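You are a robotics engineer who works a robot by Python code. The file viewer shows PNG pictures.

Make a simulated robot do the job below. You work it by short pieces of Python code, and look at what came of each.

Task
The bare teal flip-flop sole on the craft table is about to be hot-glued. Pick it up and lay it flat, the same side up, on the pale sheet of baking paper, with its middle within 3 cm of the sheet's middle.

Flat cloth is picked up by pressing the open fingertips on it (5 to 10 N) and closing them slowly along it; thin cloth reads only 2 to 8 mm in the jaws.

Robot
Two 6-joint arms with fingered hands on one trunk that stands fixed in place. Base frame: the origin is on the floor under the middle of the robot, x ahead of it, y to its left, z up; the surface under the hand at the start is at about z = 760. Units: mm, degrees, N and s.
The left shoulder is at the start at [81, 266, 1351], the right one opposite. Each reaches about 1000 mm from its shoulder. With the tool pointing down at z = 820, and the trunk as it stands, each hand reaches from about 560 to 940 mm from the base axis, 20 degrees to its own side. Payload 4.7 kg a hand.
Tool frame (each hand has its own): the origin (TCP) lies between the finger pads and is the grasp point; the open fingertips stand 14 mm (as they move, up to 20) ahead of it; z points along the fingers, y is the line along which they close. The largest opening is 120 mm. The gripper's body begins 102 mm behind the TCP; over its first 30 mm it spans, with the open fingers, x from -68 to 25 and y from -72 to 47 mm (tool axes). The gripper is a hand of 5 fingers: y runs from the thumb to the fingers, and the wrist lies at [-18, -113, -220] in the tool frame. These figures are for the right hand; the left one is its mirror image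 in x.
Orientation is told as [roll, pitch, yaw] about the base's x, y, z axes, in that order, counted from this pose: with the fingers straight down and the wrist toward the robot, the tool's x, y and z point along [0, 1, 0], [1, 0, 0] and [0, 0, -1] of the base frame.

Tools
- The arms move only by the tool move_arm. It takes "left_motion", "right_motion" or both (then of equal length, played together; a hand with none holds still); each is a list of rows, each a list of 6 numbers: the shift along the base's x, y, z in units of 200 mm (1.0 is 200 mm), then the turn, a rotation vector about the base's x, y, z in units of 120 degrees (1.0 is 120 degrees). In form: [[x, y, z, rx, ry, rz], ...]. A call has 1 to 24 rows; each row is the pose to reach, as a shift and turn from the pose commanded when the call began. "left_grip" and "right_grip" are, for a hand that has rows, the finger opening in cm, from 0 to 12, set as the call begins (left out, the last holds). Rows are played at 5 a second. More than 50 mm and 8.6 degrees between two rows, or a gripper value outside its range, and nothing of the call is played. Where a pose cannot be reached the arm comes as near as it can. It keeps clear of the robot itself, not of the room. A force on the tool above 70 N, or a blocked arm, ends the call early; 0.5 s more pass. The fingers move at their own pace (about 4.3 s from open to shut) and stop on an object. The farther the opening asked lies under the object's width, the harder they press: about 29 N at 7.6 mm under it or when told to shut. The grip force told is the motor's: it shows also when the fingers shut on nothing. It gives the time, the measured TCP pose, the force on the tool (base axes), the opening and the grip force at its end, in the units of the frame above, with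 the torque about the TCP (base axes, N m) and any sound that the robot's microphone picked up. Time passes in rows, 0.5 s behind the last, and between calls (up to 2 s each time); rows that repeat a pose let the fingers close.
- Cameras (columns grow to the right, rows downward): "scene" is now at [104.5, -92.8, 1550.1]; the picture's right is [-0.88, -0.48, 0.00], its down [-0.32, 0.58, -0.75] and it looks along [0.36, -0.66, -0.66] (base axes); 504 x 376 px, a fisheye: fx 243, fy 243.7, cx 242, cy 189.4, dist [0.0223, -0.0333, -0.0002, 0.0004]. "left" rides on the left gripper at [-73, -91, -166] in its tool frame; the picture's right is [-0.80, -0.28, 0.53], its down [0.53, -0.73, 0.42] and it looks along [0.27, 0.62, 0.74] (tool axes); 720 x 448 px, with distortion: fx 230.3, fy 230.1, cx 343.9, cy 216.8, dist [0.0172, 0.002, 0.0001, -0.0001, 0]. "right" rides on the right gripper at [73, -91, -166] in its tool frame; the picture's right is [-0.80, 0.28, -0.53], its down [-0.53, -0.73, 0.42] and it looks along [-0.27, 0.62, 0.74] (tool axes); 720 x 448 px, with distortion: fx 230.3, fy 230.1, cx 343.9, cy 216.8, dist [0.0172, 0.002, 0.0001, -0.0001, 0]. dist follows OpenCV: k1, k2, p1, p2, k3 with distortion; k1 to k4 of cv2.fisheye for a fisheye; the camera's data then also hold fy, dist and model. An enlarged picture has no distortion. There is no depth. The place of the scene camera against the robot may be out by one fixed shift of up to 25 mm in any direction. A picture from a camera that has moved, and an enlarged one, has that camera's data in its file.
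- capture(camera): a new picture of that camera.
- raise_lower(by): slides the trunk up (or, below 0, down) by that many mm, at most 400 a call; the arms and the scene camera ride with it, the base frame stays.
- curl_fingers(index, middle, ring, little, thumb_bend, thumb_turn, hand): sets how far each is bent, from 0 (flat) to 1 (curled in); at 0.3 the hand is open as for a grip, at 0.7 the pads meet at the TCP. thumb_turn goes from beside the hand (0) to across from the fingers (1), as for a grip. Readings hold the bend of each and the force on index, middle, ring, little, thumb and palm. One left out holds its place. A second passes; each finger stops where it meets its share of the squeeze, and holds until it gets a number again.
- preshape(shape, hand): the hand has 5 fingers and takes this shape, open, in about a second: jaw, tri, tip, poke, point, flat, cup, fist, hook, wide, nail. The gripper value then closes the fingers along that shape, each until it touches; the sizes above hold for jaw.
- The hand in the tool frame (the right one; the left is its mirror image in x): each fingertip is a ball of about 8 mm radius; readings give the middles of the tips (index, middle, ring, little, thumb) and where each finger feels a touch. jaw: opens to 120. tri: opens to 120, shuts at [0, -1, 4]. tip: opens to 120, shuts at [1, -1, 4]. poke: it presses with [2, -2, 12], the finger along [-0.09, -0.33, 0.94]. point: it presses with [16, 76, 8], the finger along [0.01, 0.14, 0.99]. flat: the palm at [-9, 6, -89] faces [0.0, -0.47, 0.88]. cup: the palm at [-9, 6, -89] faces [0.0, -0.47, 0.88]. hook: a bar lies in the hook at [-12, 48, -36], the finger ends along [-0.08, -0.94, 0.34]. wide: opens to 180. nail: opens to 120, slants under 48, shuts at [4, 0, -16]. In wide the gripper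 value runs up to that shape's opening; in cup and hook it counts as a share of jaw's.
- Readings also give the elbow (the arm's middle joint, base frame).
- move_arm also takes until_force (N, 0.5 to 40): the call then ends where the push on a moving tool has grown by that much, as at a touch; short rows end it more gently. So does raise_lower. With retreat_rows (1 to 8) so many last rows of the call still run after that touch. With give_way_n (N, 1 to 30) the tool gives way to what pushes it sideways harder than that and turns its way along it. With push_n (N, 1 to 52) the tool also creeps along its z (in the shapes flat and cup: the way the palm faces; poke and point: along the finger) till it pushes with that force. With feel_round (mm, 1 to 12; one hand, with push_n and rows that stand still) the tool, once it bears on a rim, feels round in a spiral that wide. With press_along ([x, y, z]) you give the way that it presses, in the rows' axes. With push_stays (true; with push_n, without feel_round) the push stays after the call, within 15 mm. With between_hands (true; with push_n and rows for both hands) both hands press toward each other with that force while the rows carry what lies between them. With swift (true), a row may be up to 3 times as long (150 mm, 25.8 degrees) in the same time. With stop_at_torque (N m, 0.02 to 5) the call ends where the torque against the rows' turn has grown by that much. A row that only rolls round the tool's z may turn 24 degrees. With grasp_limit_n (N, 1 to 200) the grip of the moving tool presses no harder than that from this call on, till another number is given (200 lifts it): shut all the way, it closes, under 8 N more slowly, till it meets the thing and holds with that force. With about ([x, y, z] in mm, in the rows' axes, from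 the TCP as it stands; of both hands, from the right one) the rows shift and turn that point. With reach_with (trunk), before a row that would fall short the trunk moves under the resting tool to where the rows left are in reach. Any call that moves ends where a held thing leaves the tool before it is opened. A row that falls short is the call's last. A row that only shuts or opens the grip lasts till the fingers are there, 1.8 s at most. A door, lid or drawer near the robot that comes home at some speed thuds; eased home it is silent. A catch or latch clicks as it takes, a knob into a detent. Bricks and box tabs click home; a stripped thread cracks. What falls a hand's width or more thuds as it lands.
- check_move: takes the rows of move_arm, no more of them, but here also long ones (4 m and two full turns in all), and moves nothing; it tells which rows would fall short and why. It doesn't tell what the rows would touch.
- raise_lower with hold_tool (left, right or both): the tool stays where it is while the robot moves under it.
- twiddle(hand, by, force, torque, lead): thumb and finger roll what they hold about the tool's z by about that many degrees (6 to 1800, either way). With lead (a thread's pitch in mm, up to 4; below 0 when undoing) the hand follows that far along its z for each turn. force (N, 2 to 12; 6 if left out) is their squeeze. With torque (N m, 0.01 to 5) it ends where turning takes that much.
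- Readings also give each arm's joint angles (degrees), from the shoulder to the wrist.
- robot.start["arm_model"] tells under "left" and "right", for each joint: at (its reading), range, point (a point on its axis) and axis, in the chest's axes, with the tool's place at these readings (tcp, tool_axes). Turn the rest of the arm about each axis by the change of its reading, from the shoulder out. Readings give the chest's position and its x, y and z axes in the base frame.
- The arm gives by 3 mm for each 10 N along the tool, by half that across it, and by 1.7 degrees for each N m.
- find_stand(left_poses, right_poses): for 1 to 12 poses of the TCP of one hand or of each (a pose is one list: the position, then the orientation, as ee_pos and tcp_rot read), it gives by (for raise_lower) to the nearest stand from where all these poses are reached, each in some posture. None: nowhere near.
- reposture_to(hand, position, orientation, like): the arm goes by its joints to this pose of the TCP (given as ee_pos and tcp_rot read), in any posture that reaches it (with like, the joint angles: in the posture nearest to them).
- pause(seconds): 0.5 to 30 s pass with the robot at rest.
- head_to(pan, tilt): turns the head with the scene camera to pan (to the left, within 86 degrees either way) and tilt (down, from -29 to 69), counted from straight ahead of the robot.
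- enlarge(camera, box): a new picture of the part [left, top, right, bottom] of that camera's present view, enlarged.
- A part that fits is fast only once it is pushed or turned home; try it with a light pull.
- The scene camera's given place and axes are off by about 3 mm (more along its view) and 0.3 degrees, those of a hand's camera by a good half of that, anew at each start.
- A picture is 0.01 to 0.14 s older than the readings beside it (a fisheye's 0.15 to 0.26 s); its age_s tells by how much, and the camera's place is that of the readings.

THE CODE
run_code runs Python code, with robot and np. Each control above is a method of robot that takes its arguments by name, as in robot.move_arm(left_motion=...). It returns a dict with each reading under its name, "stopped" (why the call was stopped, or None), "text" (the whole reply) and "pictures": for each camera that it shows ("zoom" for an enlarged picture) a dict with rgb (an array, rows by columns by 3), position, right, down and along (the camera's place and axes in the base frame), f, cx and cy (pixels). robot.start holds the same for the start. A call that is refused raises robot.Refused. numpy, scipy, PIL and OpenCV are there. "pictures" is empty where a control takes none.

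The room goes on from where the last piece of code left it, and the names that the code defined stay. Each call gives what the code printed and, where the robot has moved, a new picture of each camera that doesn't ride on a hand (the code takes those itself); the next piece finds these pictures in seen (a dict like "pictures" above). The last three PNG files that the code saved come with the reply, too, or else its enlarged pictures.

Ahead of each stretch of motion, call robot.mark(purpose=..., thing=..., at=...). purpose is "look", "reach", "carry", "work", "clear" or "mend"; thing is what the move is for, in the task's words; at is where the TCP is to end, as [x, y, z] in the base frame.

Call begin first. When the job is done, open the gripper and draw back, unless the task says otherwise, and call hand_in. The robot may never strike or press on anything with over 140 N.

Request:
begin()

```text
The code runs in /workdir/runs/start0.
t: 0.0
left_ee_pos: [728.3, 264.4, 934.5]
left_tcp_rot: [0.0, 0.1, 0.0]
left_ft_force: [0.1, -0.2, -0.7]
left_wrist_torque: [0.01, -0.02, 0.01]
left_width: 119.8
left_finger_force: 0.1
left_shape: jaw
left_bend: [0.3, 0.3, 0.3, 0.3, 0.3, 0.97]
left_finger forces: [0.0, 0.1, 0.0, 0.0, 0.0, 0.1]
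left_fingertips: [[-6.4, 67.8, 4.4], [12.6, 69.0, 4.6], [33.2, 68.9, -0.5], [51.2, 67.1, -22.7], [0.2, -69.2, 2.4]]
left_joint angles: [30.5, 12.0, 0.0, 94.0, 8.5, -86.3, 9.3]
left_elbow: [324.4, 332.1, 1006.2]
right_ee_pos: [398.4, -553.3, 989.4]
right_tcp_rot: [0.1, 0.1, 0.0]
right_ft_force: [0.6, 1.2, -0.7]
right_wrist_torque: [0.02, -0.03, 0.01]
right_width: 119.7
right_finger_force: 0.0
right_shape: jaw
right_bend: [0.3, 0.3, 0.3, 0.3, 0.3, 0.97]
right_finger forces: [0.0, 0.0, 0.1, 0.0, 0.0, 0.1]
right_fingertips: [[7.2, 67.1, 4.2], [-13.1, 68.1, 5.0], [-32.3, 68.6, 0.1], [-50.7, 67.8, -21.9], [0.5, -69.7, 3.5]]
right_joint angles: [-34.7, 94.5, 0.0, 127.4, 37.2, -32.9, 59.0]
right_elbow: [29.8, -691.9, 1381.3]
trunk travel left (down, up): [-825.0, 115.0]
chest position: [5.1, -2.4, 1348.6]
chest axes: [[1.0, 0.0002, -0.003], [-0.0002, 1.0, 0.0016], [0.003, -0.0016, 1.0]]
head pan, tilt: [-61.1, 41.0]
at 0 s; pictures: scene
```

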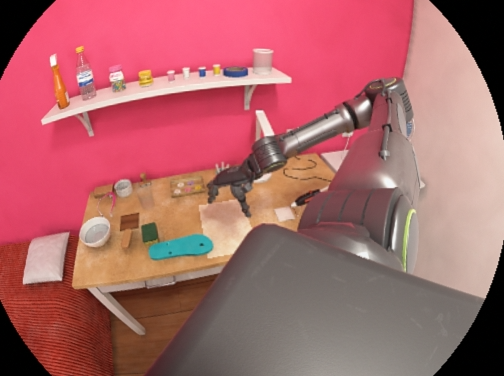

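```python
from PIL import Image
import cv2
s=robot.start
print(s.keys())
p=s['pictures']['scene']
print({k:v for k,v in p.items() if k!='rgb'})
z=robot.enlarge(camera='scene',box=[130,170,290,290])
pz=z['pictures']['zoom']
print({k:v for k,v in pz.items() if k!='rgb'}, pz['rgb'].shape)
Image.fromarray(pz['rgb']).save('z1.png')
r=robot.capture(camera='right')
pr=r['pictures']['right']
print({k:v for k,v in pr.items() if k!='rgb'})
Image.fromarray(pr['rgb']).save('r1.png')
print(s['arm_model'])
```

```text
dict_keys(['stopped', 'text', 't', 'left_ee_pos', 'left_tcp_rot', 'left_ft_force', 'left_wrist_torque', 'left_width', 'left_finger_force', 'left_shape', 'left_bend', 'left_finger forces', 'left_fingertips', 'left_joint angles', 'left_elbow', 'right_ee_pos', 'right_tcp_rot', 'right_ft_force', 'right_wrist_torque', 'right_width', 'right_finger_force', 'right_shape', 'right_bend', 'right_finger forces', 'right_fingertips', 'right_joint angles', 'right_elbow', 'trunk travel left (down, up)', 'chest position', 'chest axes', 'head pan, tilt', 'pictures', 'arm_model'])
{'position': array([ 104.5,  -92.8, 1550.1]), 'right': array([-0.8756, -0.483 ,  0.0019]), 'down': array([-0.3195,  0.5762, -0.7523]), 'along': array([ 0.3623, -0.6593, -0.6589]), 'f': 243.0, 'cx': 242.0, 'cy': 189.4, 'fy': 243.7, 'dist': array([ 0.0223, -0.0333, -0.0002,  0.0004]), 'model': 'fisheye', 'age_s': 0.197}
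{'position': array([ 104.5,  -92.8, 1550.1]), 'right': array([-0.8756, -0.483 ,  0.0019]), 'down': array([-0.3195,  0.5762, -0.7523]), 'along': array([ 0.3623, -0.6593, -0.6589]), 'f': 681.3, 'cx': 359.6, 'cy': 119.9, 'age_s': 0.197} (504, 504, 3)
{'position': array([ 306.3, -479.3, 1154.5]), 'right': array([ 0.2797, -0.8043,  0.5243]), 'down': array([-0.733 , -0.5316, -0.4244]), 'along': array([ 0.62  , -0.2656, -0.7382]), 'f': 230.3, 'cx': 343.9, 'cy': 216.8, 'fy': 230.1, 'dist': array([ 0.0172,  0.002 ,  0.0001, -0.0001,  0.    ]), 'model': 'radial', 'age_s': 0.023}
{'left': {'at': [30.52, 11.97, 0.0, 94.02, 8.5, -86.34, 9.34], 'range': [[-66.0, 170.0], [-23.0, 147.0], [0.0, 0.0], [2.0, 144.0], [-164.0, 164.0], [-115.0, 115.0], [-172.0, 172.0]], 'point': [[65.9, 193.4, 0.2], [77.3, 268.1, 3.1], [142.4, 289.2, -105.2], [322.1, 333.8, -342.0], [426.3, 322.0, -311.2], [608.6, 286.5, -190.1], [641.9, 286.4, -233.9]], 'axis': [[0.0009, -0.9558, -0.294], [0.86, -0.1493, 0.488], [0.0, 0.0, 0.0], [-0.0456, -0.9749, -0.218], [-0.8222, 0.1605, -0.546], [-0.129, -0.987, -0.096], [-0.6057, 0.0018, 0.7957]], 'slides': [False, False, False, False, False, False, False], 'tcp': [723.1, 268.1, -409.8], 'tool_axes': [[-0.0001, 1.0, -0.0023], [1.0, 0.0001, 0.0049], [0.0049, -0.0023, -1.0]]}, 'right': {'at': [-34.68, 94.46, 0.0, 127.44, 37.24, -32.87, 59.03], 'range': [[-66.0, 170.0], [-23.0, 147.0], [0.0, 0.0], [2.0, 144.0], [-164.0, 164.0], [-115.0, 115.0], [-172.0, 172.0]], 'point': [[65.9, -189.1, 0.8], [53.2, -263.5, 4.7], [37.1, -389.7, 19.6], [26.2, -689.6, 36.9], [115.5, -669.8, -22.9], [277.5, -566.7, -133.8], [310.8, -566.8, -177.6]], 'axis': [[-0.0009, -0.9549, 0.2971], [-0.824, 0.169, 0.5408], [0.0, 0.0, 0.0], [0.5525, 0.028, 0.8331], [0.7307, 0.4647, -0.5002], [0.6826, -0.5133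, 0.5202], [0.6056, -0.0013, -0.7958]], 'slides': [False, False, False, False, False, False, False], 'tcp': [391.9, -549.3, -353.6], 'tool_axes': [[-0.0005, 1.0, -0.002], [1.0, 0.0005, 0.0047], [0.0047, -0.002, -1.0]]}}
at 0 s; pictures: z1.png, r1.png
```

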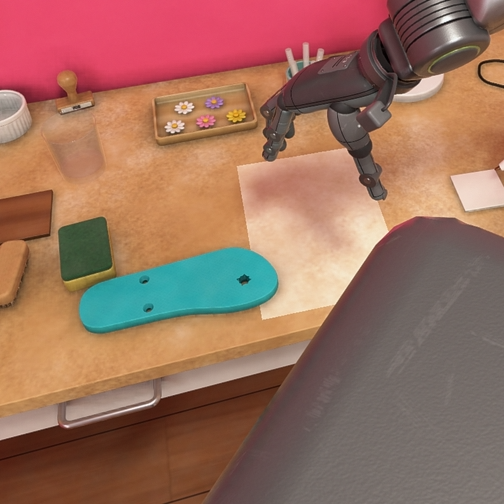

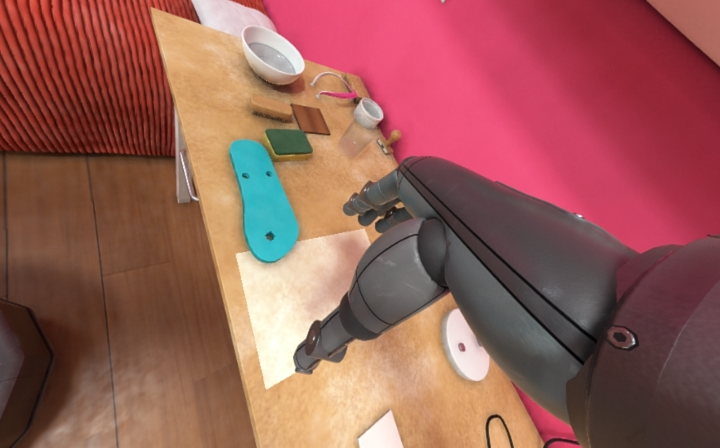

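```python
z=robot.enlarge(camera='scene',box=[140,195,260,275]); ps=z['pictures']['zoom']
Image.fromarray(ps['rgb']).resize((1008,1008),Image.LANCZOS).save('zs.png')
z=robot.enlarge(camera='right',box=[200,120,350,270]); pr1=z['pictures']['zoom']
z=robot.enlarge(camera='right',box=[220,215,420,415]); pr2=z['pictures']['zoom']
for q in (ps,pr1,pr2): print({k:v for k,v in q.items() if k!='rgb'}, q['rgb'].shape)
Image.fromarray(pr1['rgb']).resize((896,896),Image.LANCZOS).save('zr1.png')
Image.fromarray(pr2['rgb']).resize((896,896),Image.LANCZOS).save('zr2.png')
```

```text
{'position': array([ 104.5,  -92.8, 1550.1]), 'right': array([-0.8756, -0.483 ,  0.0019]), 'down': array([-0.3195,  0.5762, -0.7523]), 'along': array([ 0.3623, -0.6593, -0.6589]), 'f': 928.8, 'cx': 431.9, 'cy': 60.2, 'age_s': 0.197} (504, 504, 3)
{'position': array([ 306.3, -479.3, 1154.5]), 'right': array([ 0.2797, -0.8043,  0.5243]), 'down': array([-0.733 , -0.5316, -0.4244]), 'along': array([ 0.62  , -0.2656, -0.7382]), 'f': 692.0, 'cx': 565.4, 'cy': 290.2, 'age_s': 0.023} (450, 720, 3)
{'position': array([ 306.3, -479.3, 1154.5]), 'right': array([ 0.2797, -0.8043,  0.5243]), 'down': array([-0.733 , -0.5316, -0.4244]), 'along': array([ 0.62  , -0.2656, -0.7382]), 'f': 524.8, 'cx': 413.8, 'cy': 4.0, 'age_s': 0.023} (450, 720, 3)
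at 0 s; pictures: zs.png, zr1.png, zr2.png
```

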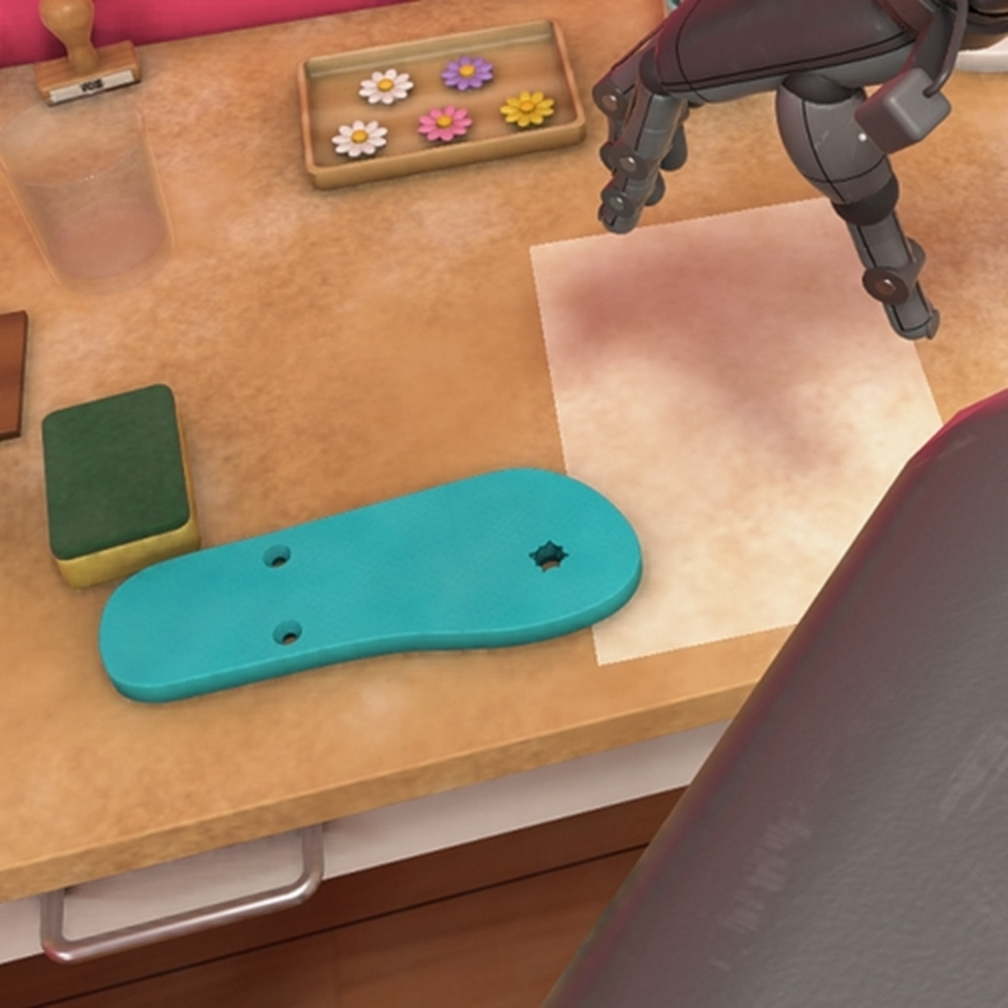

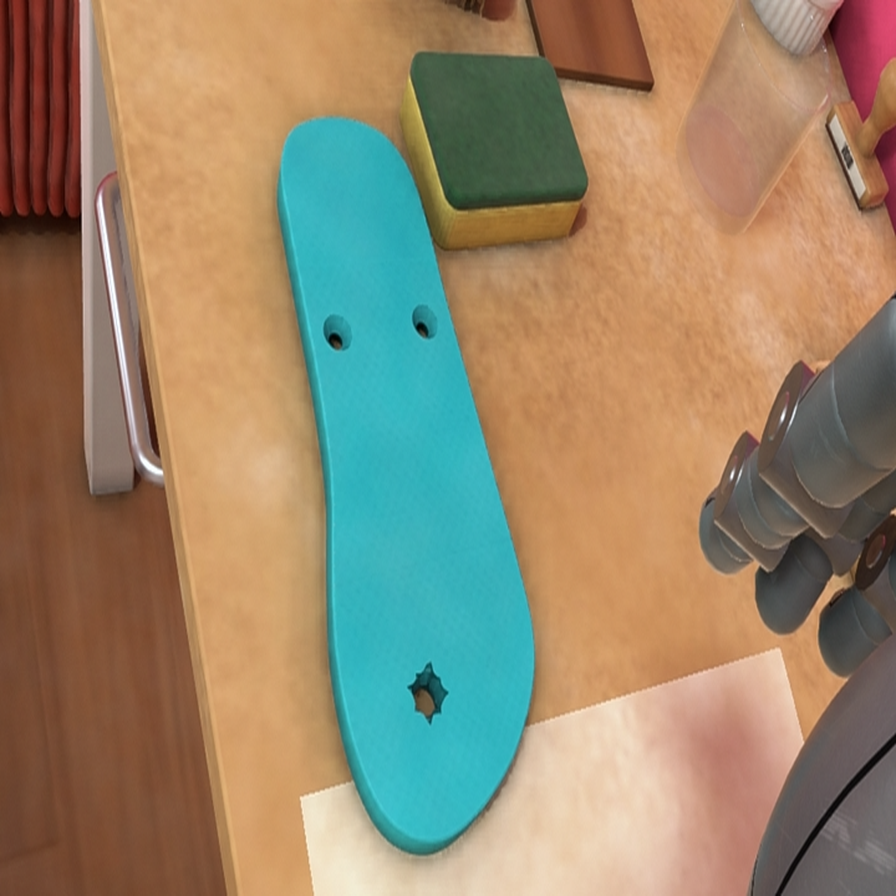

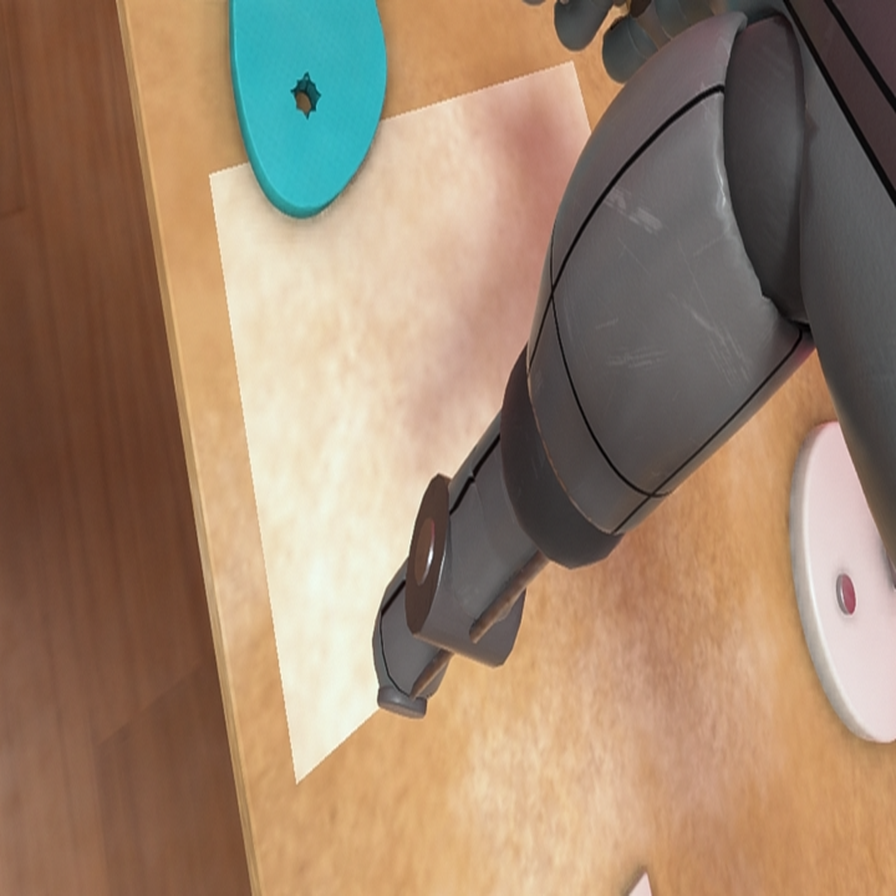

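```python
def ray(q,u,v):
    if 'model' not in q:
        x=(u-q['cx'])/q['f']; y=(v-q['cy'])/q['f']
    else:
        K=np.array([[q['f'],0,q['cx']],[0,q['fy'],q['cy']],[0,0,1]])
        pt=np.array([[[u,v]]],float)
        if q['model']=='fisheye': x,y=cv2.fisheye.undistortPoints(pt,K,np.array(q['dist']))[0,0]
        else: x,y=cv2.undistortPoints(pt,K,np.array(q['dist']))[0,0]
    d=x*np.array(q['right'])+y*np.array(q['down'])+np.array(q['along'])
    return np.array(q['position'],float),d/np.linalg.norm(d)
def onz(q,u,v,z):
    o,d=ray(q,u,v); return o+d*(z-o[2])/d[2]
def tri(rs):
    A=np.zeros((3,3));b=np.zeros(3)
    for o,d in rs:
        M=np.eye(3)-np.outer(d,d);A+=M;b+=M@o
    X=np.linalg.solve(A,b)
    return X,[round(float(np.linalg.norm(np.cross(X-o,d))),1) for o,d in rs]
S=lambda u,v:((u+.5)/2-.5,(v+.5)/2-.5)
Rr=lambda u,v:((u+.5)*720/896-.5,(v+.5)*450/896-.5)
np.set_printoptions(precision=1,suppress=True)
for n,a,b in [('toe hole',(548,555),(428,692)),('hole near',(287,631),(337,331)),('hole far',(277,555),(425,321)),('paper near',(599,664),(301,797)),('paper far',(530,246),(780,649)),]:
    print(n,tri([ray(ps,*S(*a)),ray(pr1,*Rr(*b))]))
for z in (750,755,760,765):
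    print(z,[onz(pr2,*Rr(*b),z) for b in [(209,175),(573,62),(297,783)]], [onz(ps,*S(*a),z) for a in [(599,664),(530,246)]])
```

```text
toe hole (array([ 500.5, -499.9,  779.5]), [6.2, 6.2])
hole near (array([ 586.7, -405.2,  773.6]), [6.8, 6.8])
hole far (array([ 622.8, -436.6,  771.4]), [6.7, 6.7])
paper near (array([ 449.5, -468.7,  767. ]), [5.5, 5.5])
paper far (array([ 664.7, -694.3,  742.3]), [6.3, 6.3])
750 [array([ 449.4, -469.1,  750. ]), array([ 650.6, -685.8,  750. ]), array([ 300.8, -608.1,  750. ])] [array([ 463. , -476.7,  750. ]), array([ 666.2, -694.2,  750. ])]
755 [array([ 447.7, -469.2,  755. ]), array([ 646.3, -683.2,  755. ]), array([ 300.9, -606.5,  755. ])] [array([ 460.8, -474.3,  755. ]), array([ 662.7, -690.4,  755. ])]
760 [array([ 445.9, -469.3,  760. ]), array([ 642.1, -680.7,  760. ]), array([ 300.9, -604.9,  760. ])] [array([ 458.6, -471.9,  760. ]), array([ 659.2, -686.6,  760. ])]
765 [array([ 444.1, -469.4,  765. ]), array([ 637.8, -678.1,  765. ]), array([ 301. , -603.4,  765. ])] [array([ 456.3, -469.5,  765. ]), array([ 655.6, -682.9,  765. ])]
at 0 s; pictures: none, as the robot has not moved
```

```python
from scipy.optimize import least_squares
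from scipy.spatial.transform import Rotation as Rot
def proj(q,X,sh=np.zeros(3)):
    d=np.asarray(X,float)-np.array(q['position'])-sh
    x=d@np.array(q['right']);y=d@np.array(q['down']);w=d@np.array(q['along'])
    x=x/w;y=y/w
    if 'model' not in q: return np.stack([q['f']*x+q['cx'],q['f']*y+q['cy']],-1)
    k=q['dist']
    if q['model']=='fisheye':
        r=np.hypot(x,y);t=np.arctan(r);td=t*(1+k[0]*t**2+k[1]*t**4+k[2]*t**6+k[3]*t**8);x=x*td/r;y=y*td/r
    else:
        r2=x*x+y*y;g=1+k[0]*r2+k[1]*r2*r2
        x,y=x*g+2*k[2]*x*y+k[3]*(r2+2*x*x),y*g+k[2]*(r2+2*y*y)+2*k[3]*x*y
    return np.stack([q['f']*x+q['cx'],q['fy']*y+q['cy']],-1)
tips=[(np.array([465.5,-546.1,985.2]),(618,214)),(np.array([328.7,-552.8,985.9]),(912,320))]
for X,a in tips: print(proj(ps,X)*2,a)
feat=[((548,555),(428,692),1),((287,631),(337,331),1),((277,555),(425,321),1),((599,664),(301,797),0),((530,246),(780,649),0)]
def res(v):
    sh=v[:3];out=[]
    for a,b,k in feat:
        X=onz(pr1,*Rr(*b),v[3]+k*v[4]);out+=list(proj(ps,X,sh)-S(*a))
    for X,a in tips: out+=list((proj(ps,X,sh)-S(*a))*.5)
    out+=list(sh/15)
    return out
f=least_squares(res,[0,0,0,760,12]);print(f.x,np.array(f.fun))
sh=f.x[:3]
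def top(q,z,sh=np.zeros(3),x0=250,x1=800,y0=-850,y1=-300,s=1.8):
    n=int((x1-x0)*s);m=int((y1-y0)*s)
    xs=x0+np.arange(n)/s;ys=y1-np.arange(m)/s
    X,Y=np.meshgrid(xs,ys);P=np.stack([X,Y,np.full_like(X,z)],-1)
    uv=proj(q,P,sh).astype(np.float32)
    im=cv2.remap(q['rgb'],uv[...,0],uv[...,1],cv2.INTER_CUBIC)
    for x in range(int(np.ceil(x0/50)*50),x1,50):
        cv2.line(im,(int((x-x0)*s),0),(int((x-x0)*s),m),(90,90,90),1);cv2.putText(im,str(x),(int((x-x0)*s)+2,12),0,.4,(0,0,255),1)
    for y in range(int(np.ceil(y0/50)*50),y1,50):
        cv2.line(im,(0,int((y1-y)*s)),(n,int((y1-y)*s)),(90,90,90),1);cv2.putText(im,str(y),(2,int((y1-y)*s)-2),0,.4,(0,0,255),1)
    return im
Image.fromarray(top(pz,f.x[3],sh)).save('t1.png')
Image.fromarray(top(pr,f.x[3])).save('t2.png')
```

```text
[636.3 232.6] (618, 214)
[924.7 336. ] (912, 320)
[ -4.6  -7.2 -17.5 762.1  15. ] [ 0.1  0.3  0.4  0.7  0.5  0.3 -0.5  0.1  0.6  0.  -0.8 -0.9 -1.1 -1.4
 -0.3 -0.5 -1.2]
at 0 s; pictures: t1.png, t2.png
```

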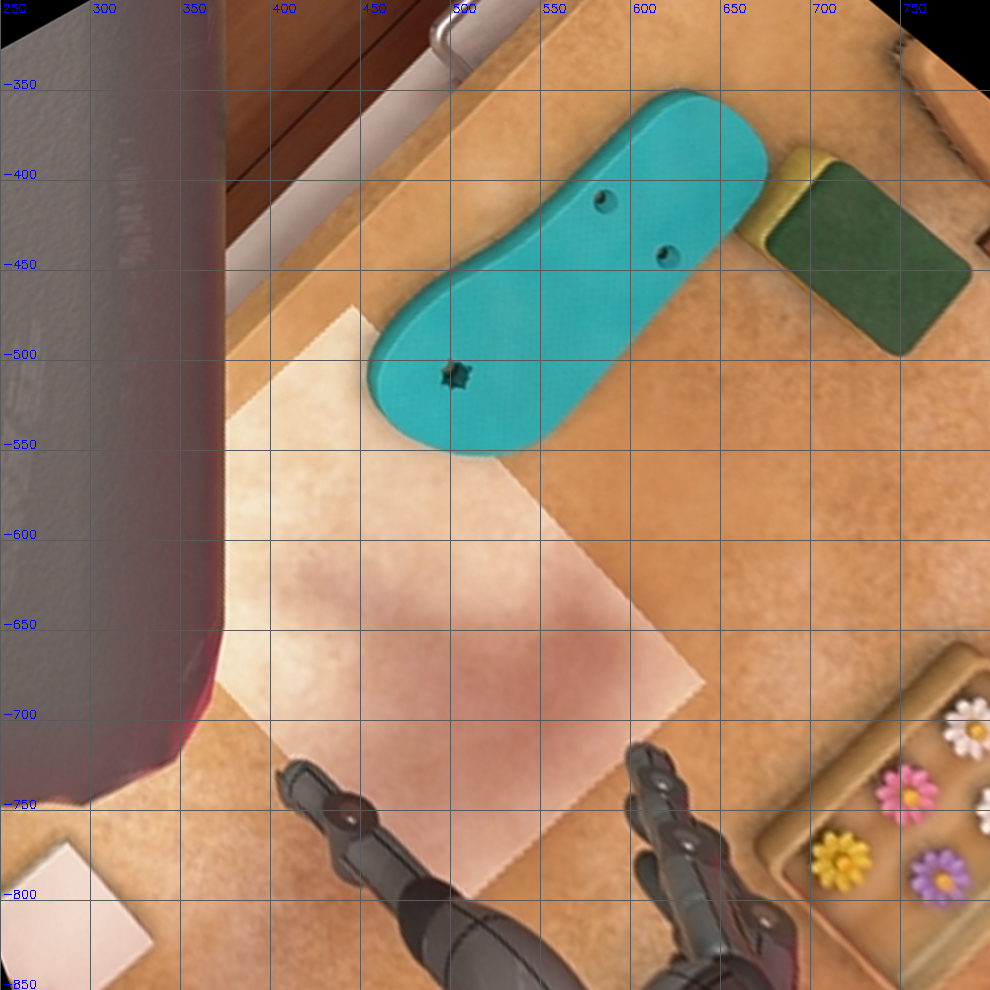

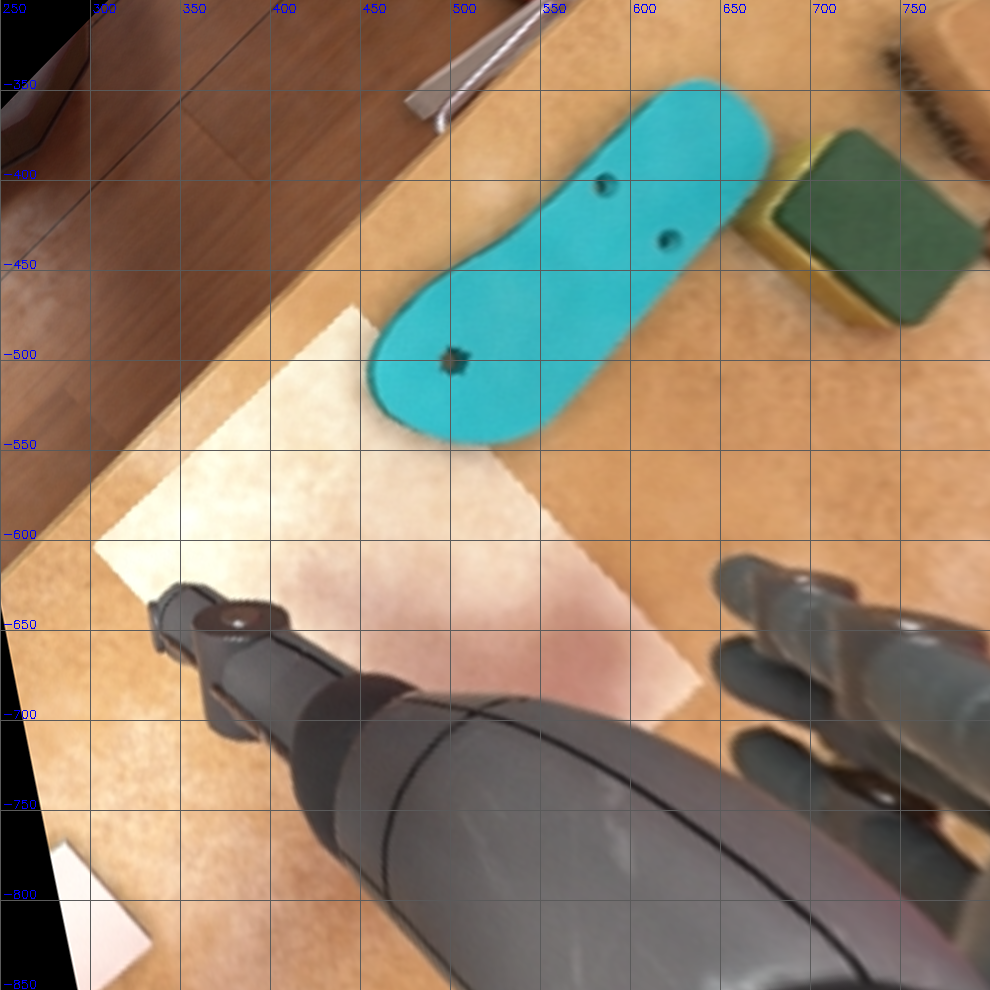

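```python
def mask(q):
    h=cv2.cvtColor(q['rgb'],cv2.COLOR_RGB2HSV)
    m=((h[...,0]>80)&(h[...,0]<100)&(h[...,1]>110)&(h[...,2]>70)).astype(np.uint8)
    c=max(cv2.findContours(m,cv2.RETR_EXTERNAL,cv2.CHAIN_APPROX_NONE)[0],key=cv2.contourArea)
    return c[:,0,:]
C=np.array([onz(pr1,u,v,773)[:2] for u,v in mask(pr1)])
M=cv2.moments(C.astype(np.float32));cen=np.array([M['m10'],M['m01']])/M['m00']
ang=.5*np.arctan2(2*M['mu11'],M['mu20']-M['mu02']);print(cen,np.degrees(ang),cv2.minAreaRect(C.astype(np.float32)))
a=np.array([np.cos(ang),np.sin(ang)]);n=np.array([a[1],-a[0]])
U=(C-cen)@a;V=(C-cen)@n;print(U.min(),U.max(),V.min(),V.max())
for u in range(-60,70,10):
    k=abs(U-u)<1.5;print(u,round(V[k].min(),1),round(V[k].max(),1),round(V[k].max()-V[k].min(),1))
p0=np.array(s['right_ee_pos'])
def row(p,yaw,p0=p0,y0=0): return list((np.array(p)-p0)/200)+[0,0,(yaw-y0)/120]
for yy in (43,-137):
    r=robot.check_move(right_motion=[row([562,-452,850],-46),row([562,-452,782],-46),row([562,-452,850],-46),row([471,-642,850],yy),row([471,-642,782],yy),row([471,-642,920],yy)])
    print(r['text'])
```

```text
[ 558.4 -453.2] 42.24960694212276 ((564.3350219726562, -454.26727294921875), (256.8974609375, 98.67823791503906), 39.84002685546875)
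-124.05416908683645 132.34313257422383 -47.578466371771796 51.419944214686346
-60 -47.3 51.4 98.7
-50 -45.8 50.9 96.7
-40 -44.2 49.9 94.2
-30 -42.2 48.7 91.0
-20 -40.2 47.3 87.5
-10 -38.8 46.4 85.2
0 -38.0 44.8 82.8
10 -37.9 43.7 81.6
20 -38.0 42.4 80.4
30 -38.2 41.4 79.6
40 -38.7 39.9 78.6
50 -39.3 38.9 78.1
60 -39.6 37.6 77.2
every row is in reach
right fingertips at the last pose, as now bent (base frame): [[513.0, -589.0, 918.0], [527.0, -604.0, 917.0], [541.0, -617.0, 922.0], [552.0, -632.0, 944.0], [418.0, -688.0, 919.0]]
right hand would fall short: row 4, 5, 6 (row 4: joint 5 at its end (1 is at the shoulder); short by 88.0 mm and 38.0 degrees; no clear posture reaches the last pose from here; it does with the tool turned by [20.0, -22.0, 0.0] degrees about the base axes; with reach_with the robot looks for a place from which the rows are in reach)
right fingertips at the last pose, as now bent (base frame): [[424.0, -692.0, 918.0], [410.0, -677.0, 917.0], [395.0, -663.0, 922.0], [385.0, -649.0, 944.0], [519.0, -593.0, 919.0]]
at 0 s; pictures: scene
```

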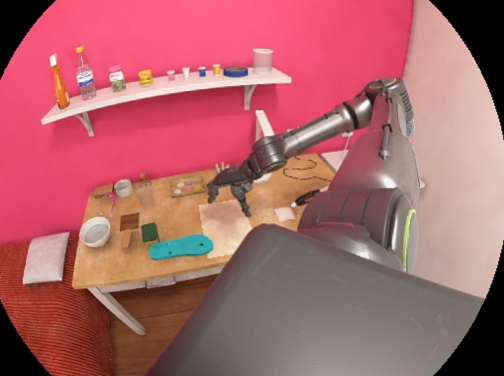

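```python
z=robot.enlarge(camera='scene',box=[200,90,350,240]); pl=z['pictures']['zoom']
Image.fromarray(pl['rgb']).resize((1008,1008),Image.LANCZOS).save('zl.png')
print(onz(pr,462,347,780),onz(pr,480,345,780))
l=robot.capture(camera='left')['pictures']['left'];Image.fromarray(l['rgb']).resize((1440,896),Image.LANCZOS).save('l.png')
```

```text
[ 491.8 -991.9  780. ] [  520.  -1057.7   780. ]
at 0 s; pictures: zl.png, l.png
```

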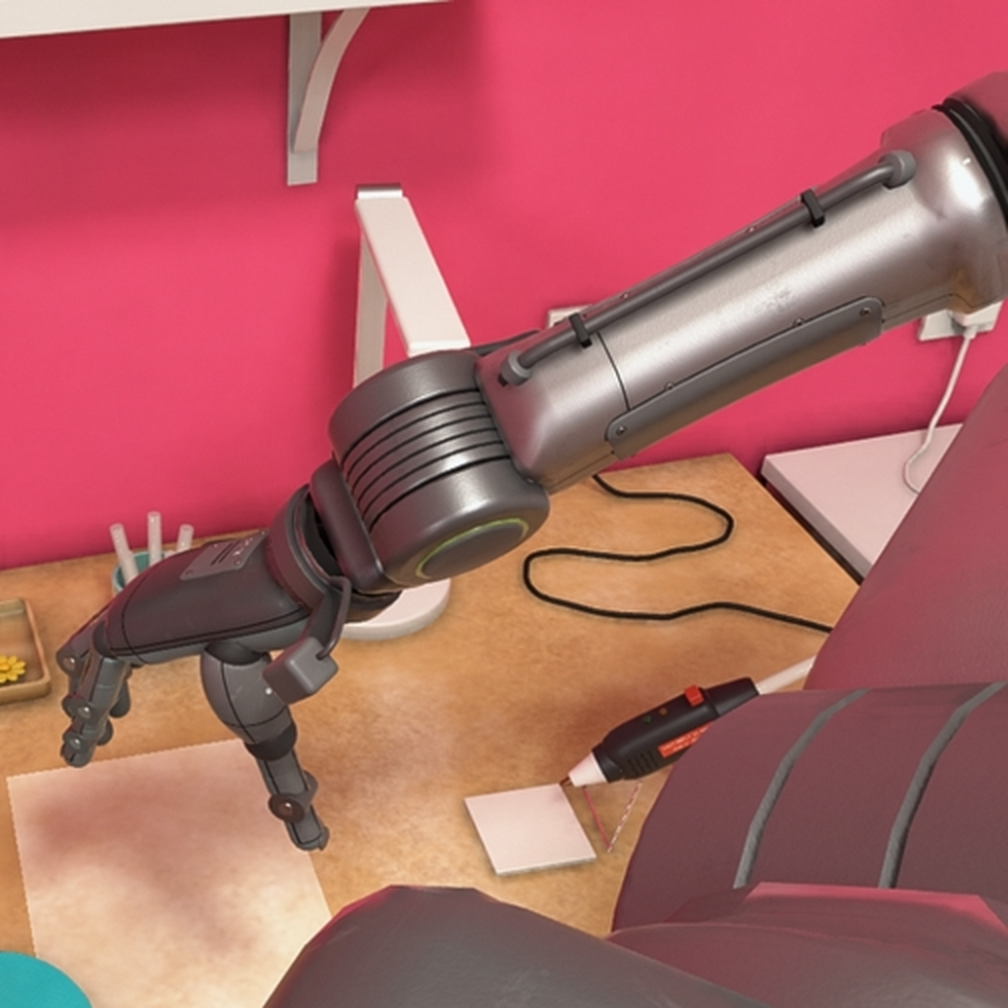

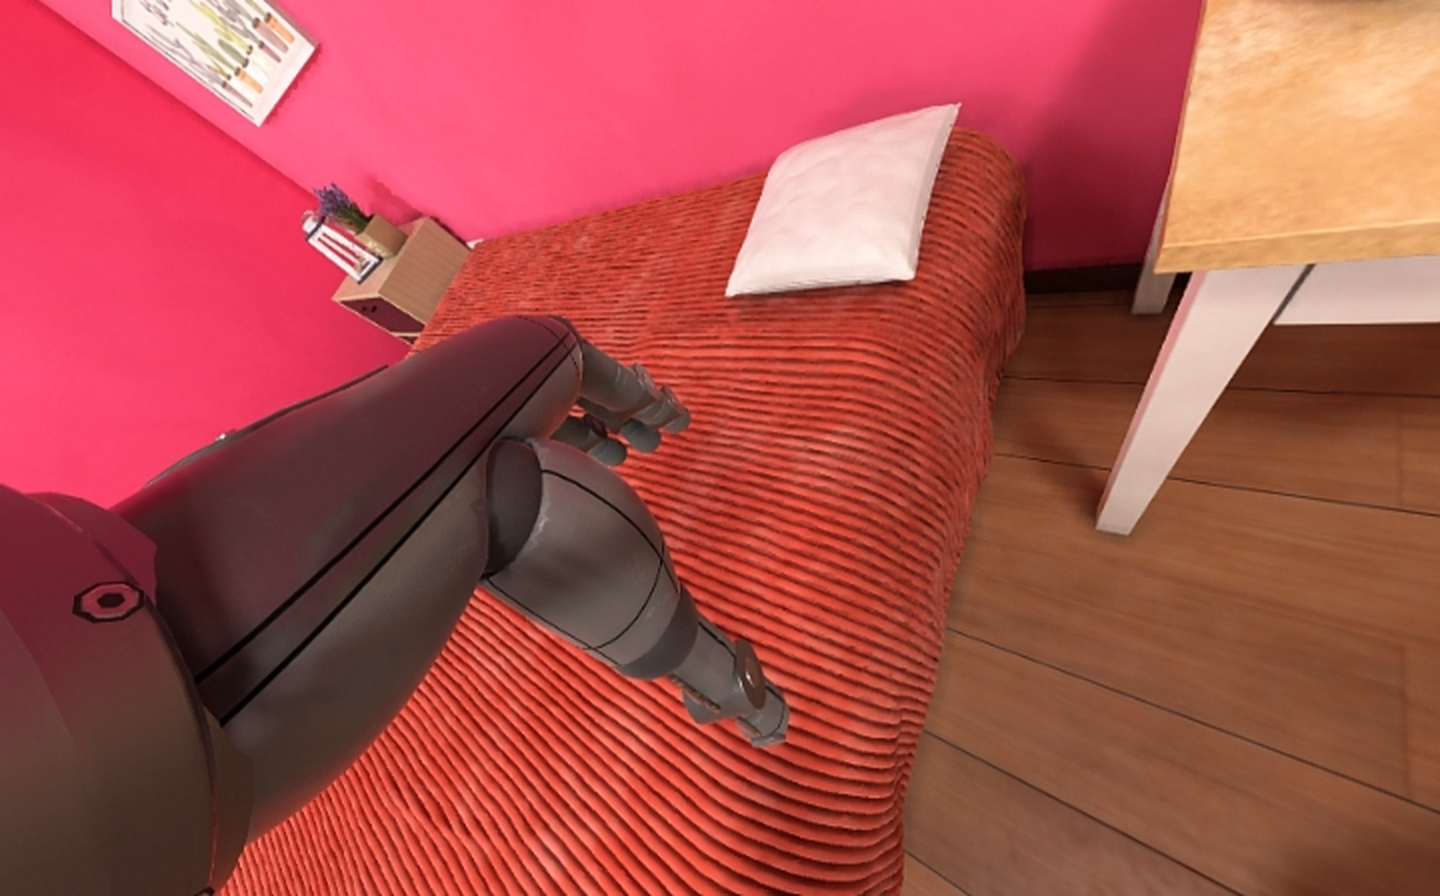

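```python
def shq(q):
    q=dict(q);q['position']=np.array(q['position'])+sh;return q
pl2=shq(pl)
print('base',onz(pl2,*S(395,625),778),onz(pl2,*S(447,592),778))
for z in (1050,1100,1150,1200): print(z,onz(pl2,*S(380,190),z),onz(pl2,*S(440,345),z),onz(pl2,*S(410,345),z),onz(pl2,*S(468,340),z))
for z in (850,900,950,1000): print(z,onz(pl2,*S(369,370),z))
print('gun',onz(pl2,*S(565,783),790),onz(pl2,*S(750,690),850),onz(pl2,*S(610,850),762))
am=s['arm_model']['right'];cp=np.array(s['chest position']);ca=np.array(s['chest axes']).T
def fk(q):
    R=np.eye(3);t=np.zeros(3);pts=[]
    for i in range(7):
        P=np.array(am['point'][i]);ax=np.array(am['axis'][i]);pts.append(R@P+t)
        if np.linalg.norm(ax)>0:
            Ri=Rot.from_rotvec(ax/np.linalg.norm(ax)*np.radians(q[i]-am['at'][i])).as_matrix()
            t=R@(P-Ri@P)+t;R=R@Ri
    return ca@(R@np.array(am['tcp'])+t)+cp, ca@R@np.array(am['tool_axes']).T, np.array([ca@x+cp for x in pts])
R0=np.array([[0,1,0],[1,0,0],[0,0,-1]],float).T
def ik(p,yaw,q0):
    Rt=Rot.from_euler('z',yaw,degrees=True).as_matrix()@R0
    def e(q):
        x,R,_=fk(q);return np.r_[x-p,300*Rot.from_matrix(R@Rt.T).as_rotvec(),q[2]]
    return least_squares(e,q0).x
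q=np.array(am['at'])
for p_,y_ in [([562,-452,850],-46),([562,-452,782],-46),([530,-520,840],-10),([490,-600,840],25),([471,-642,840],43),([471,-642,782],43),([471,-642,900],43)]:
    q=ik(np.array(p_,float),y_,q);pts=fk(q)[2];print(p_,y_,q,'elbow',pts[3],'wrist',pts[5])
```

```text
base [ 457.3 -962.7  778. ] [  437.8 -1023.7   778. ]
1050 [  577.5 -1152.4  1050. ] [ 430.1 -939.2 1050. ] [ 447.9 -929.3 1050. ] [ 416.3 -954.9 1050. ]
1100 [  528.  -1043.4  1100. ] [ 395.9 -852.3 1100. ] [ 411.8 -843.4 1100. ] [ 383.5 -866.4 1100. ]
1150 [ 478.5 -934.4 1150. ] [ 361.7 -765.3 1150. ] [ 375.8 -757.5 1150. ] [ 350.7 -777.8 1150. ]
1200 [ 429.1 -825.3 1200. ] [ 327.5 -678.4 1200. ] [ 339.7 -671.6 1200. ] [ 317.9 -689.2 1200. ]
850 [  605.5 -1210.8   850. ]
900 [  568.4 -1129.4   900. ]
950 [  531.4 -1048.    950. ]
1000 [ 494.4 -966.7 1000. ]
gun [ 269.4 -845.9  790. ] [ 173.9 -935.8  850. ] [ 224.7 -826.4  762. ]
[562, -452, 850] -46 [  7.8  21.8   0.  108.7  -5.8 -91.6  48.8] elbow [ 164.2 -422.9  960.7] wrist [ 470.4 -382.8 1070.3]
[562, -452, 782] -46 [  5.7  18.3   0.   99.9  -9.3 -80.6  49.5] elbow [ 147.6 -399.9  948.8] wrist [ 470.4 -382.8 1002.3]
[530, -520, 840] -10 [ -1.8  41.7  -0.  105.2  29.4 -64.9  21.5] elbow [  90.7 -551.1 1029.2] wrist [ 415.3 -517.8 1060.3]
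[490, -600, 840] 25 [ -4.8  56.1   0.   88.4  76.9 -52.7 -35.6] elbow [  73.5 -621.8 1109.3] wrist [ 394.8 -664.1 1060.3]
[471, -642, 840] 43 [ -1.4  58.7   0.   75.2  94.  -63.  -67.1] elbow [  95.4 -632.2 1126.7] wrist [ 400.2 -732.4 1060.3]
[471, -642, 782] 43 [  1.2  52.9   0.   66.7  91.3 -62.9 -74.4] elbow [ 110.9 -607.5 1092.3] wrist [ 400.2 -732.4 1002.3]
[471, -642, 900] 43 [ -3.4  65.5  -0.   81.9  98.2 -62.4 -61.2] elbow [  85.5 -655.8 1170.3] wrist [ 400.2 -732.4 1120.3]
at 0 s; pictures: none, as the robot has not moved
```

```python
cur=np.array(s['right_ee_pos'],float);cyaw=0.
def ease(n):
    t=np.arange(1,n+1)/n;return t*t*(3-2*t)
def show(r):
    for k in ('stopped','t','right_ee_pos','right_tcp_rot','right_ft_force','right_wrist_torque','right_width','right_finger_force','right_finger forces','right_fingertips','right_joint angles','right_elbow','chest position'):
        print(k,r.get(k))
G=np.array([566.3,-450.0,822.])
robot.mark(purpose='reach',thing='teal flip-flop sole',at=[566,-450,782])
rows=[]
for e in ease(11):
    p_=cur+(G-cur)*np.array([1-(1-e)**1.3,1-(1-e)**1.3,e**1.2])
    rows.append(row(p_,-44*e,cur,0))
r=robot.move_arm(right_motion=rows,right_grip=10.4);show(r)
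cur=G.copy();cyaw=-44.
h2=robot.capture(camera='right')['pictures']['right'];Image.fromarray(h2['rgb']).resize((1440,896),Image.LANCZOS).save('h2.png')
pl=robot.enlarge(camera='scene',box=[190,95,350,255])['pictures']['zoom']
Image.fromarray(pl['rgb']).resize((1008,1008),Image.LANCZOS).save('zl.png')
```

```text
stopped None
t 3.4
right_ee_pos [564.2, -450.5, 824.4]
right_tcp_rot [0.1, 0.4, -43.9]
right_ft_force [0.5, -0.2, 0.1]
right_wrist_torque [0.02, 0.02, 0.02]
right_width 104.4
right_finger_force 0.1
right_finger forces [0.1, 0.1, 0.1, 0.1, 0.0, 0.0]
right_fingertips [[7.0, 59.7, 4.7], [-12.1, 60.5, 5.1], [-33.2, 61.6, 0.3], [-50.5, 61.5, -18.9], [0.4, -60.5, 4.1]]
right_joint angles [6.6, 20.7, 0.0, 106.4, -5.9, -87.1, 47.4]
right_elbow [154.5, -414.5, 952.3]
chest position [5.0, -0.5, 1348.2]
at 3 s; pictures: scene, h2.png, zl.png
```

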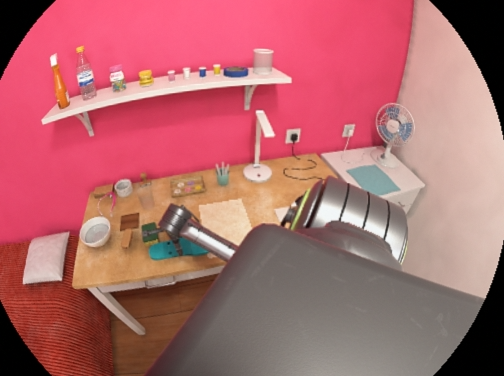

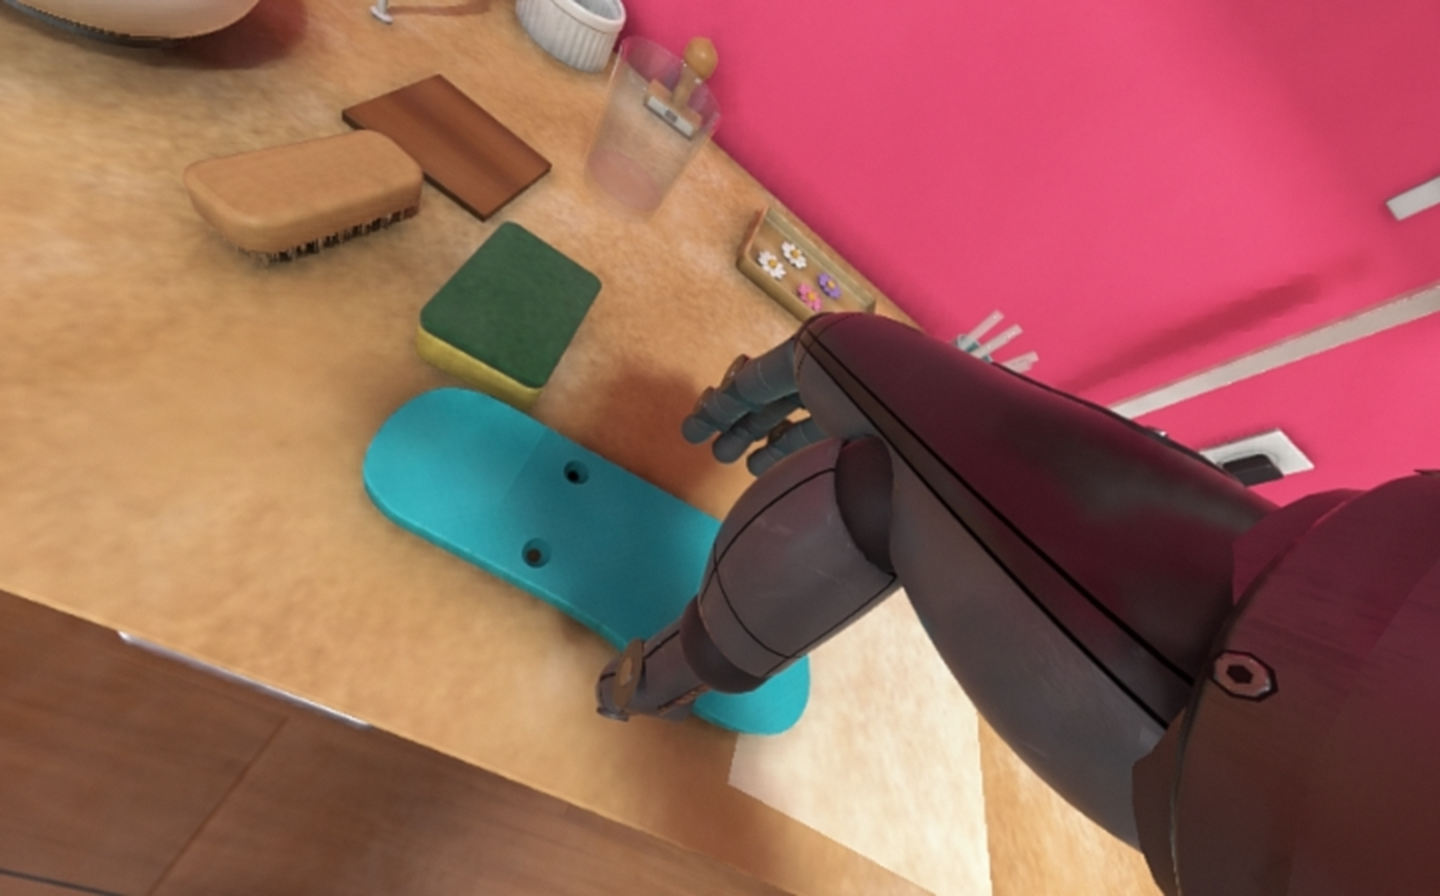

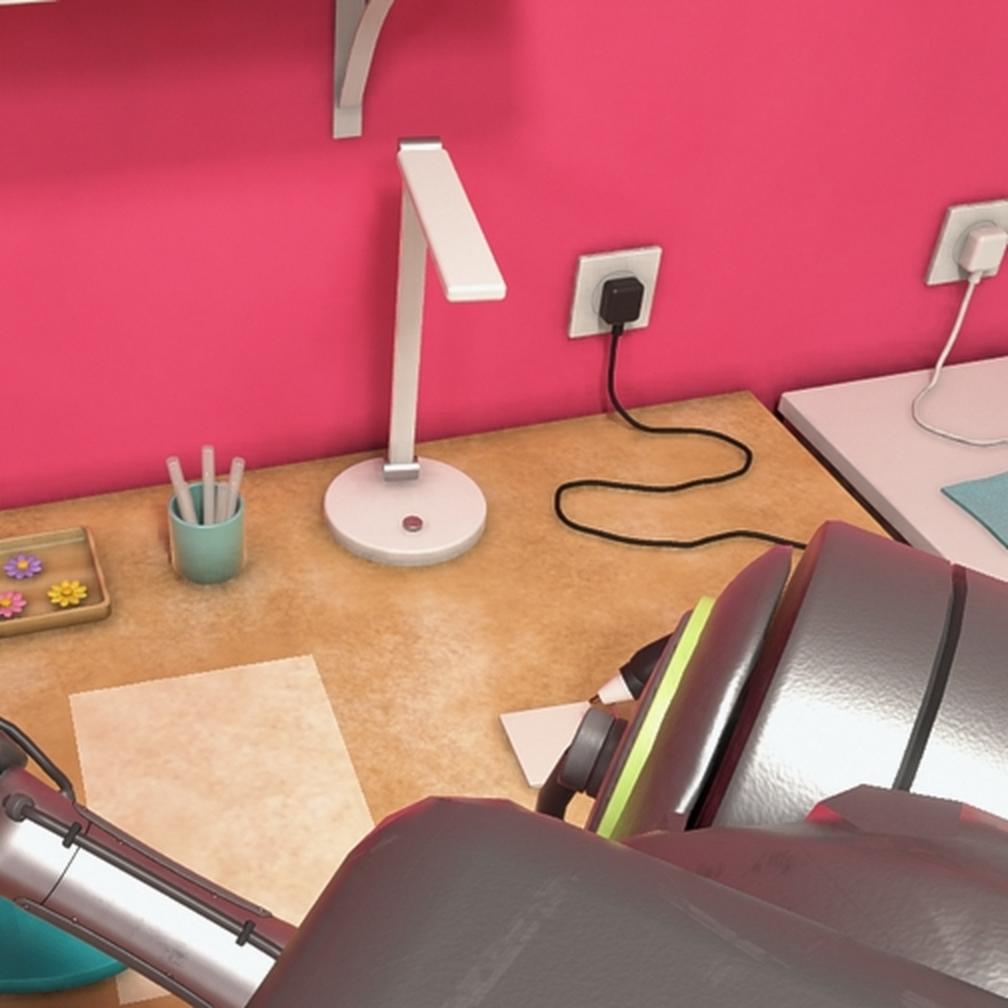

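```python
pl2=shq(pl)
print('post foot',onz(pl2,*S(402,470),785),'paper D',onz(pl2,*S(313,655),762),'B',onz(pl2,*S(69,694),762))
for z in (1080,1100,1120,1140): 
    print(z,onz(pl2,*S(420,144),z),onz(pl2,*S(476,290),z),np.linalg.norm(onz(pl2,*S(399,152),z)-onz(pl2,*S(443,150),z)),np.linalg.norm(onz(pl2,*S(447,288),z)-onz(pl2,*S(505,286),z)))
# post plane from hand camera
o,d1=ray(h2,*S(1130,410));_,d2=ray(h2,*S(1430,300));nn=np.cross(d1,d2)
for px in [(402,470),(420,144)]:
    o2,d=ray(pl2,*S(*px));print('post',o2+d*((o-o2)@nn)/(d@nn))
for nme,a_,b_ in [('near',(536,551),(337,331)),('far',(575,471),(425,321)),('paper A',(728,782),(301,797))]:
    print(nme,tri([ray(h2,*S(*a_)),ray(pr1,*Rr(*b_))]))
hz=robot.enlarge(camera='right',box=[170,170,430,400])['pictures']['zoom']
im=top(hz,775,x0=430,x1=700,y0=-580,y1=-320,s=3.5)
for c in C: cv2.circle(im,(int((c[0]-430)*3.5),int((-320-c[1])*3.5)),1,(255,0,0),-1)
Rt=Rot.from_euler('z',-44,degrees=True).as_matrix()@R0
for t in r['right_fingertips']:
    c=G+Rt@np.array(t);cv2.circle(im,(int((c[0]-430)*3.5),int((-320-c[1])*3.5)),28,(255,255,0),2)
Image.fromarray(im).save('t3.png')
Image.fromarray(hz['rgb']).resize((1440,900),Image.LANCZOS).save('hz.png')
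```

```text
post foot [  532.  -1049.5   785. ] paper D [ 495.  -812.3  762. ] B [ 641.8 -679.5  762. ]
1080 [  547.6 -1084.8  1080. ] [ 409.9 -884.9 1080. ] 35.681858209085746 39.68740096768707
1100 [  527.9 -1041.2  1100. ] [ 396.2 -850.1 1100. ] 34.10535322448818 37.93392206855983
1120 [ 508.2 -997.6 1120. ] [ 382.6 -815.4 1120. ] 32.52884823989075 36.18044316943265
1140 [ 488.4 -954.1 1140. ] [ 369.  -780.6 1140. ] 30.952343255293243 34.42696427030557
post [  533.9 -1053.7   781.7]
post [  536.5 -1060.3  1091.3]
near (array([ 581.5, -404.2,  769.1]), [0.1, 0.1])
far (array([ 616.8, -435.3,  768. ]), [0.3, 0.3])
paper A (array([ 447.6, -469.1,  755.7]), [0.3, 0.3])
at 3 s; pictures: t3.png, hz.png
```

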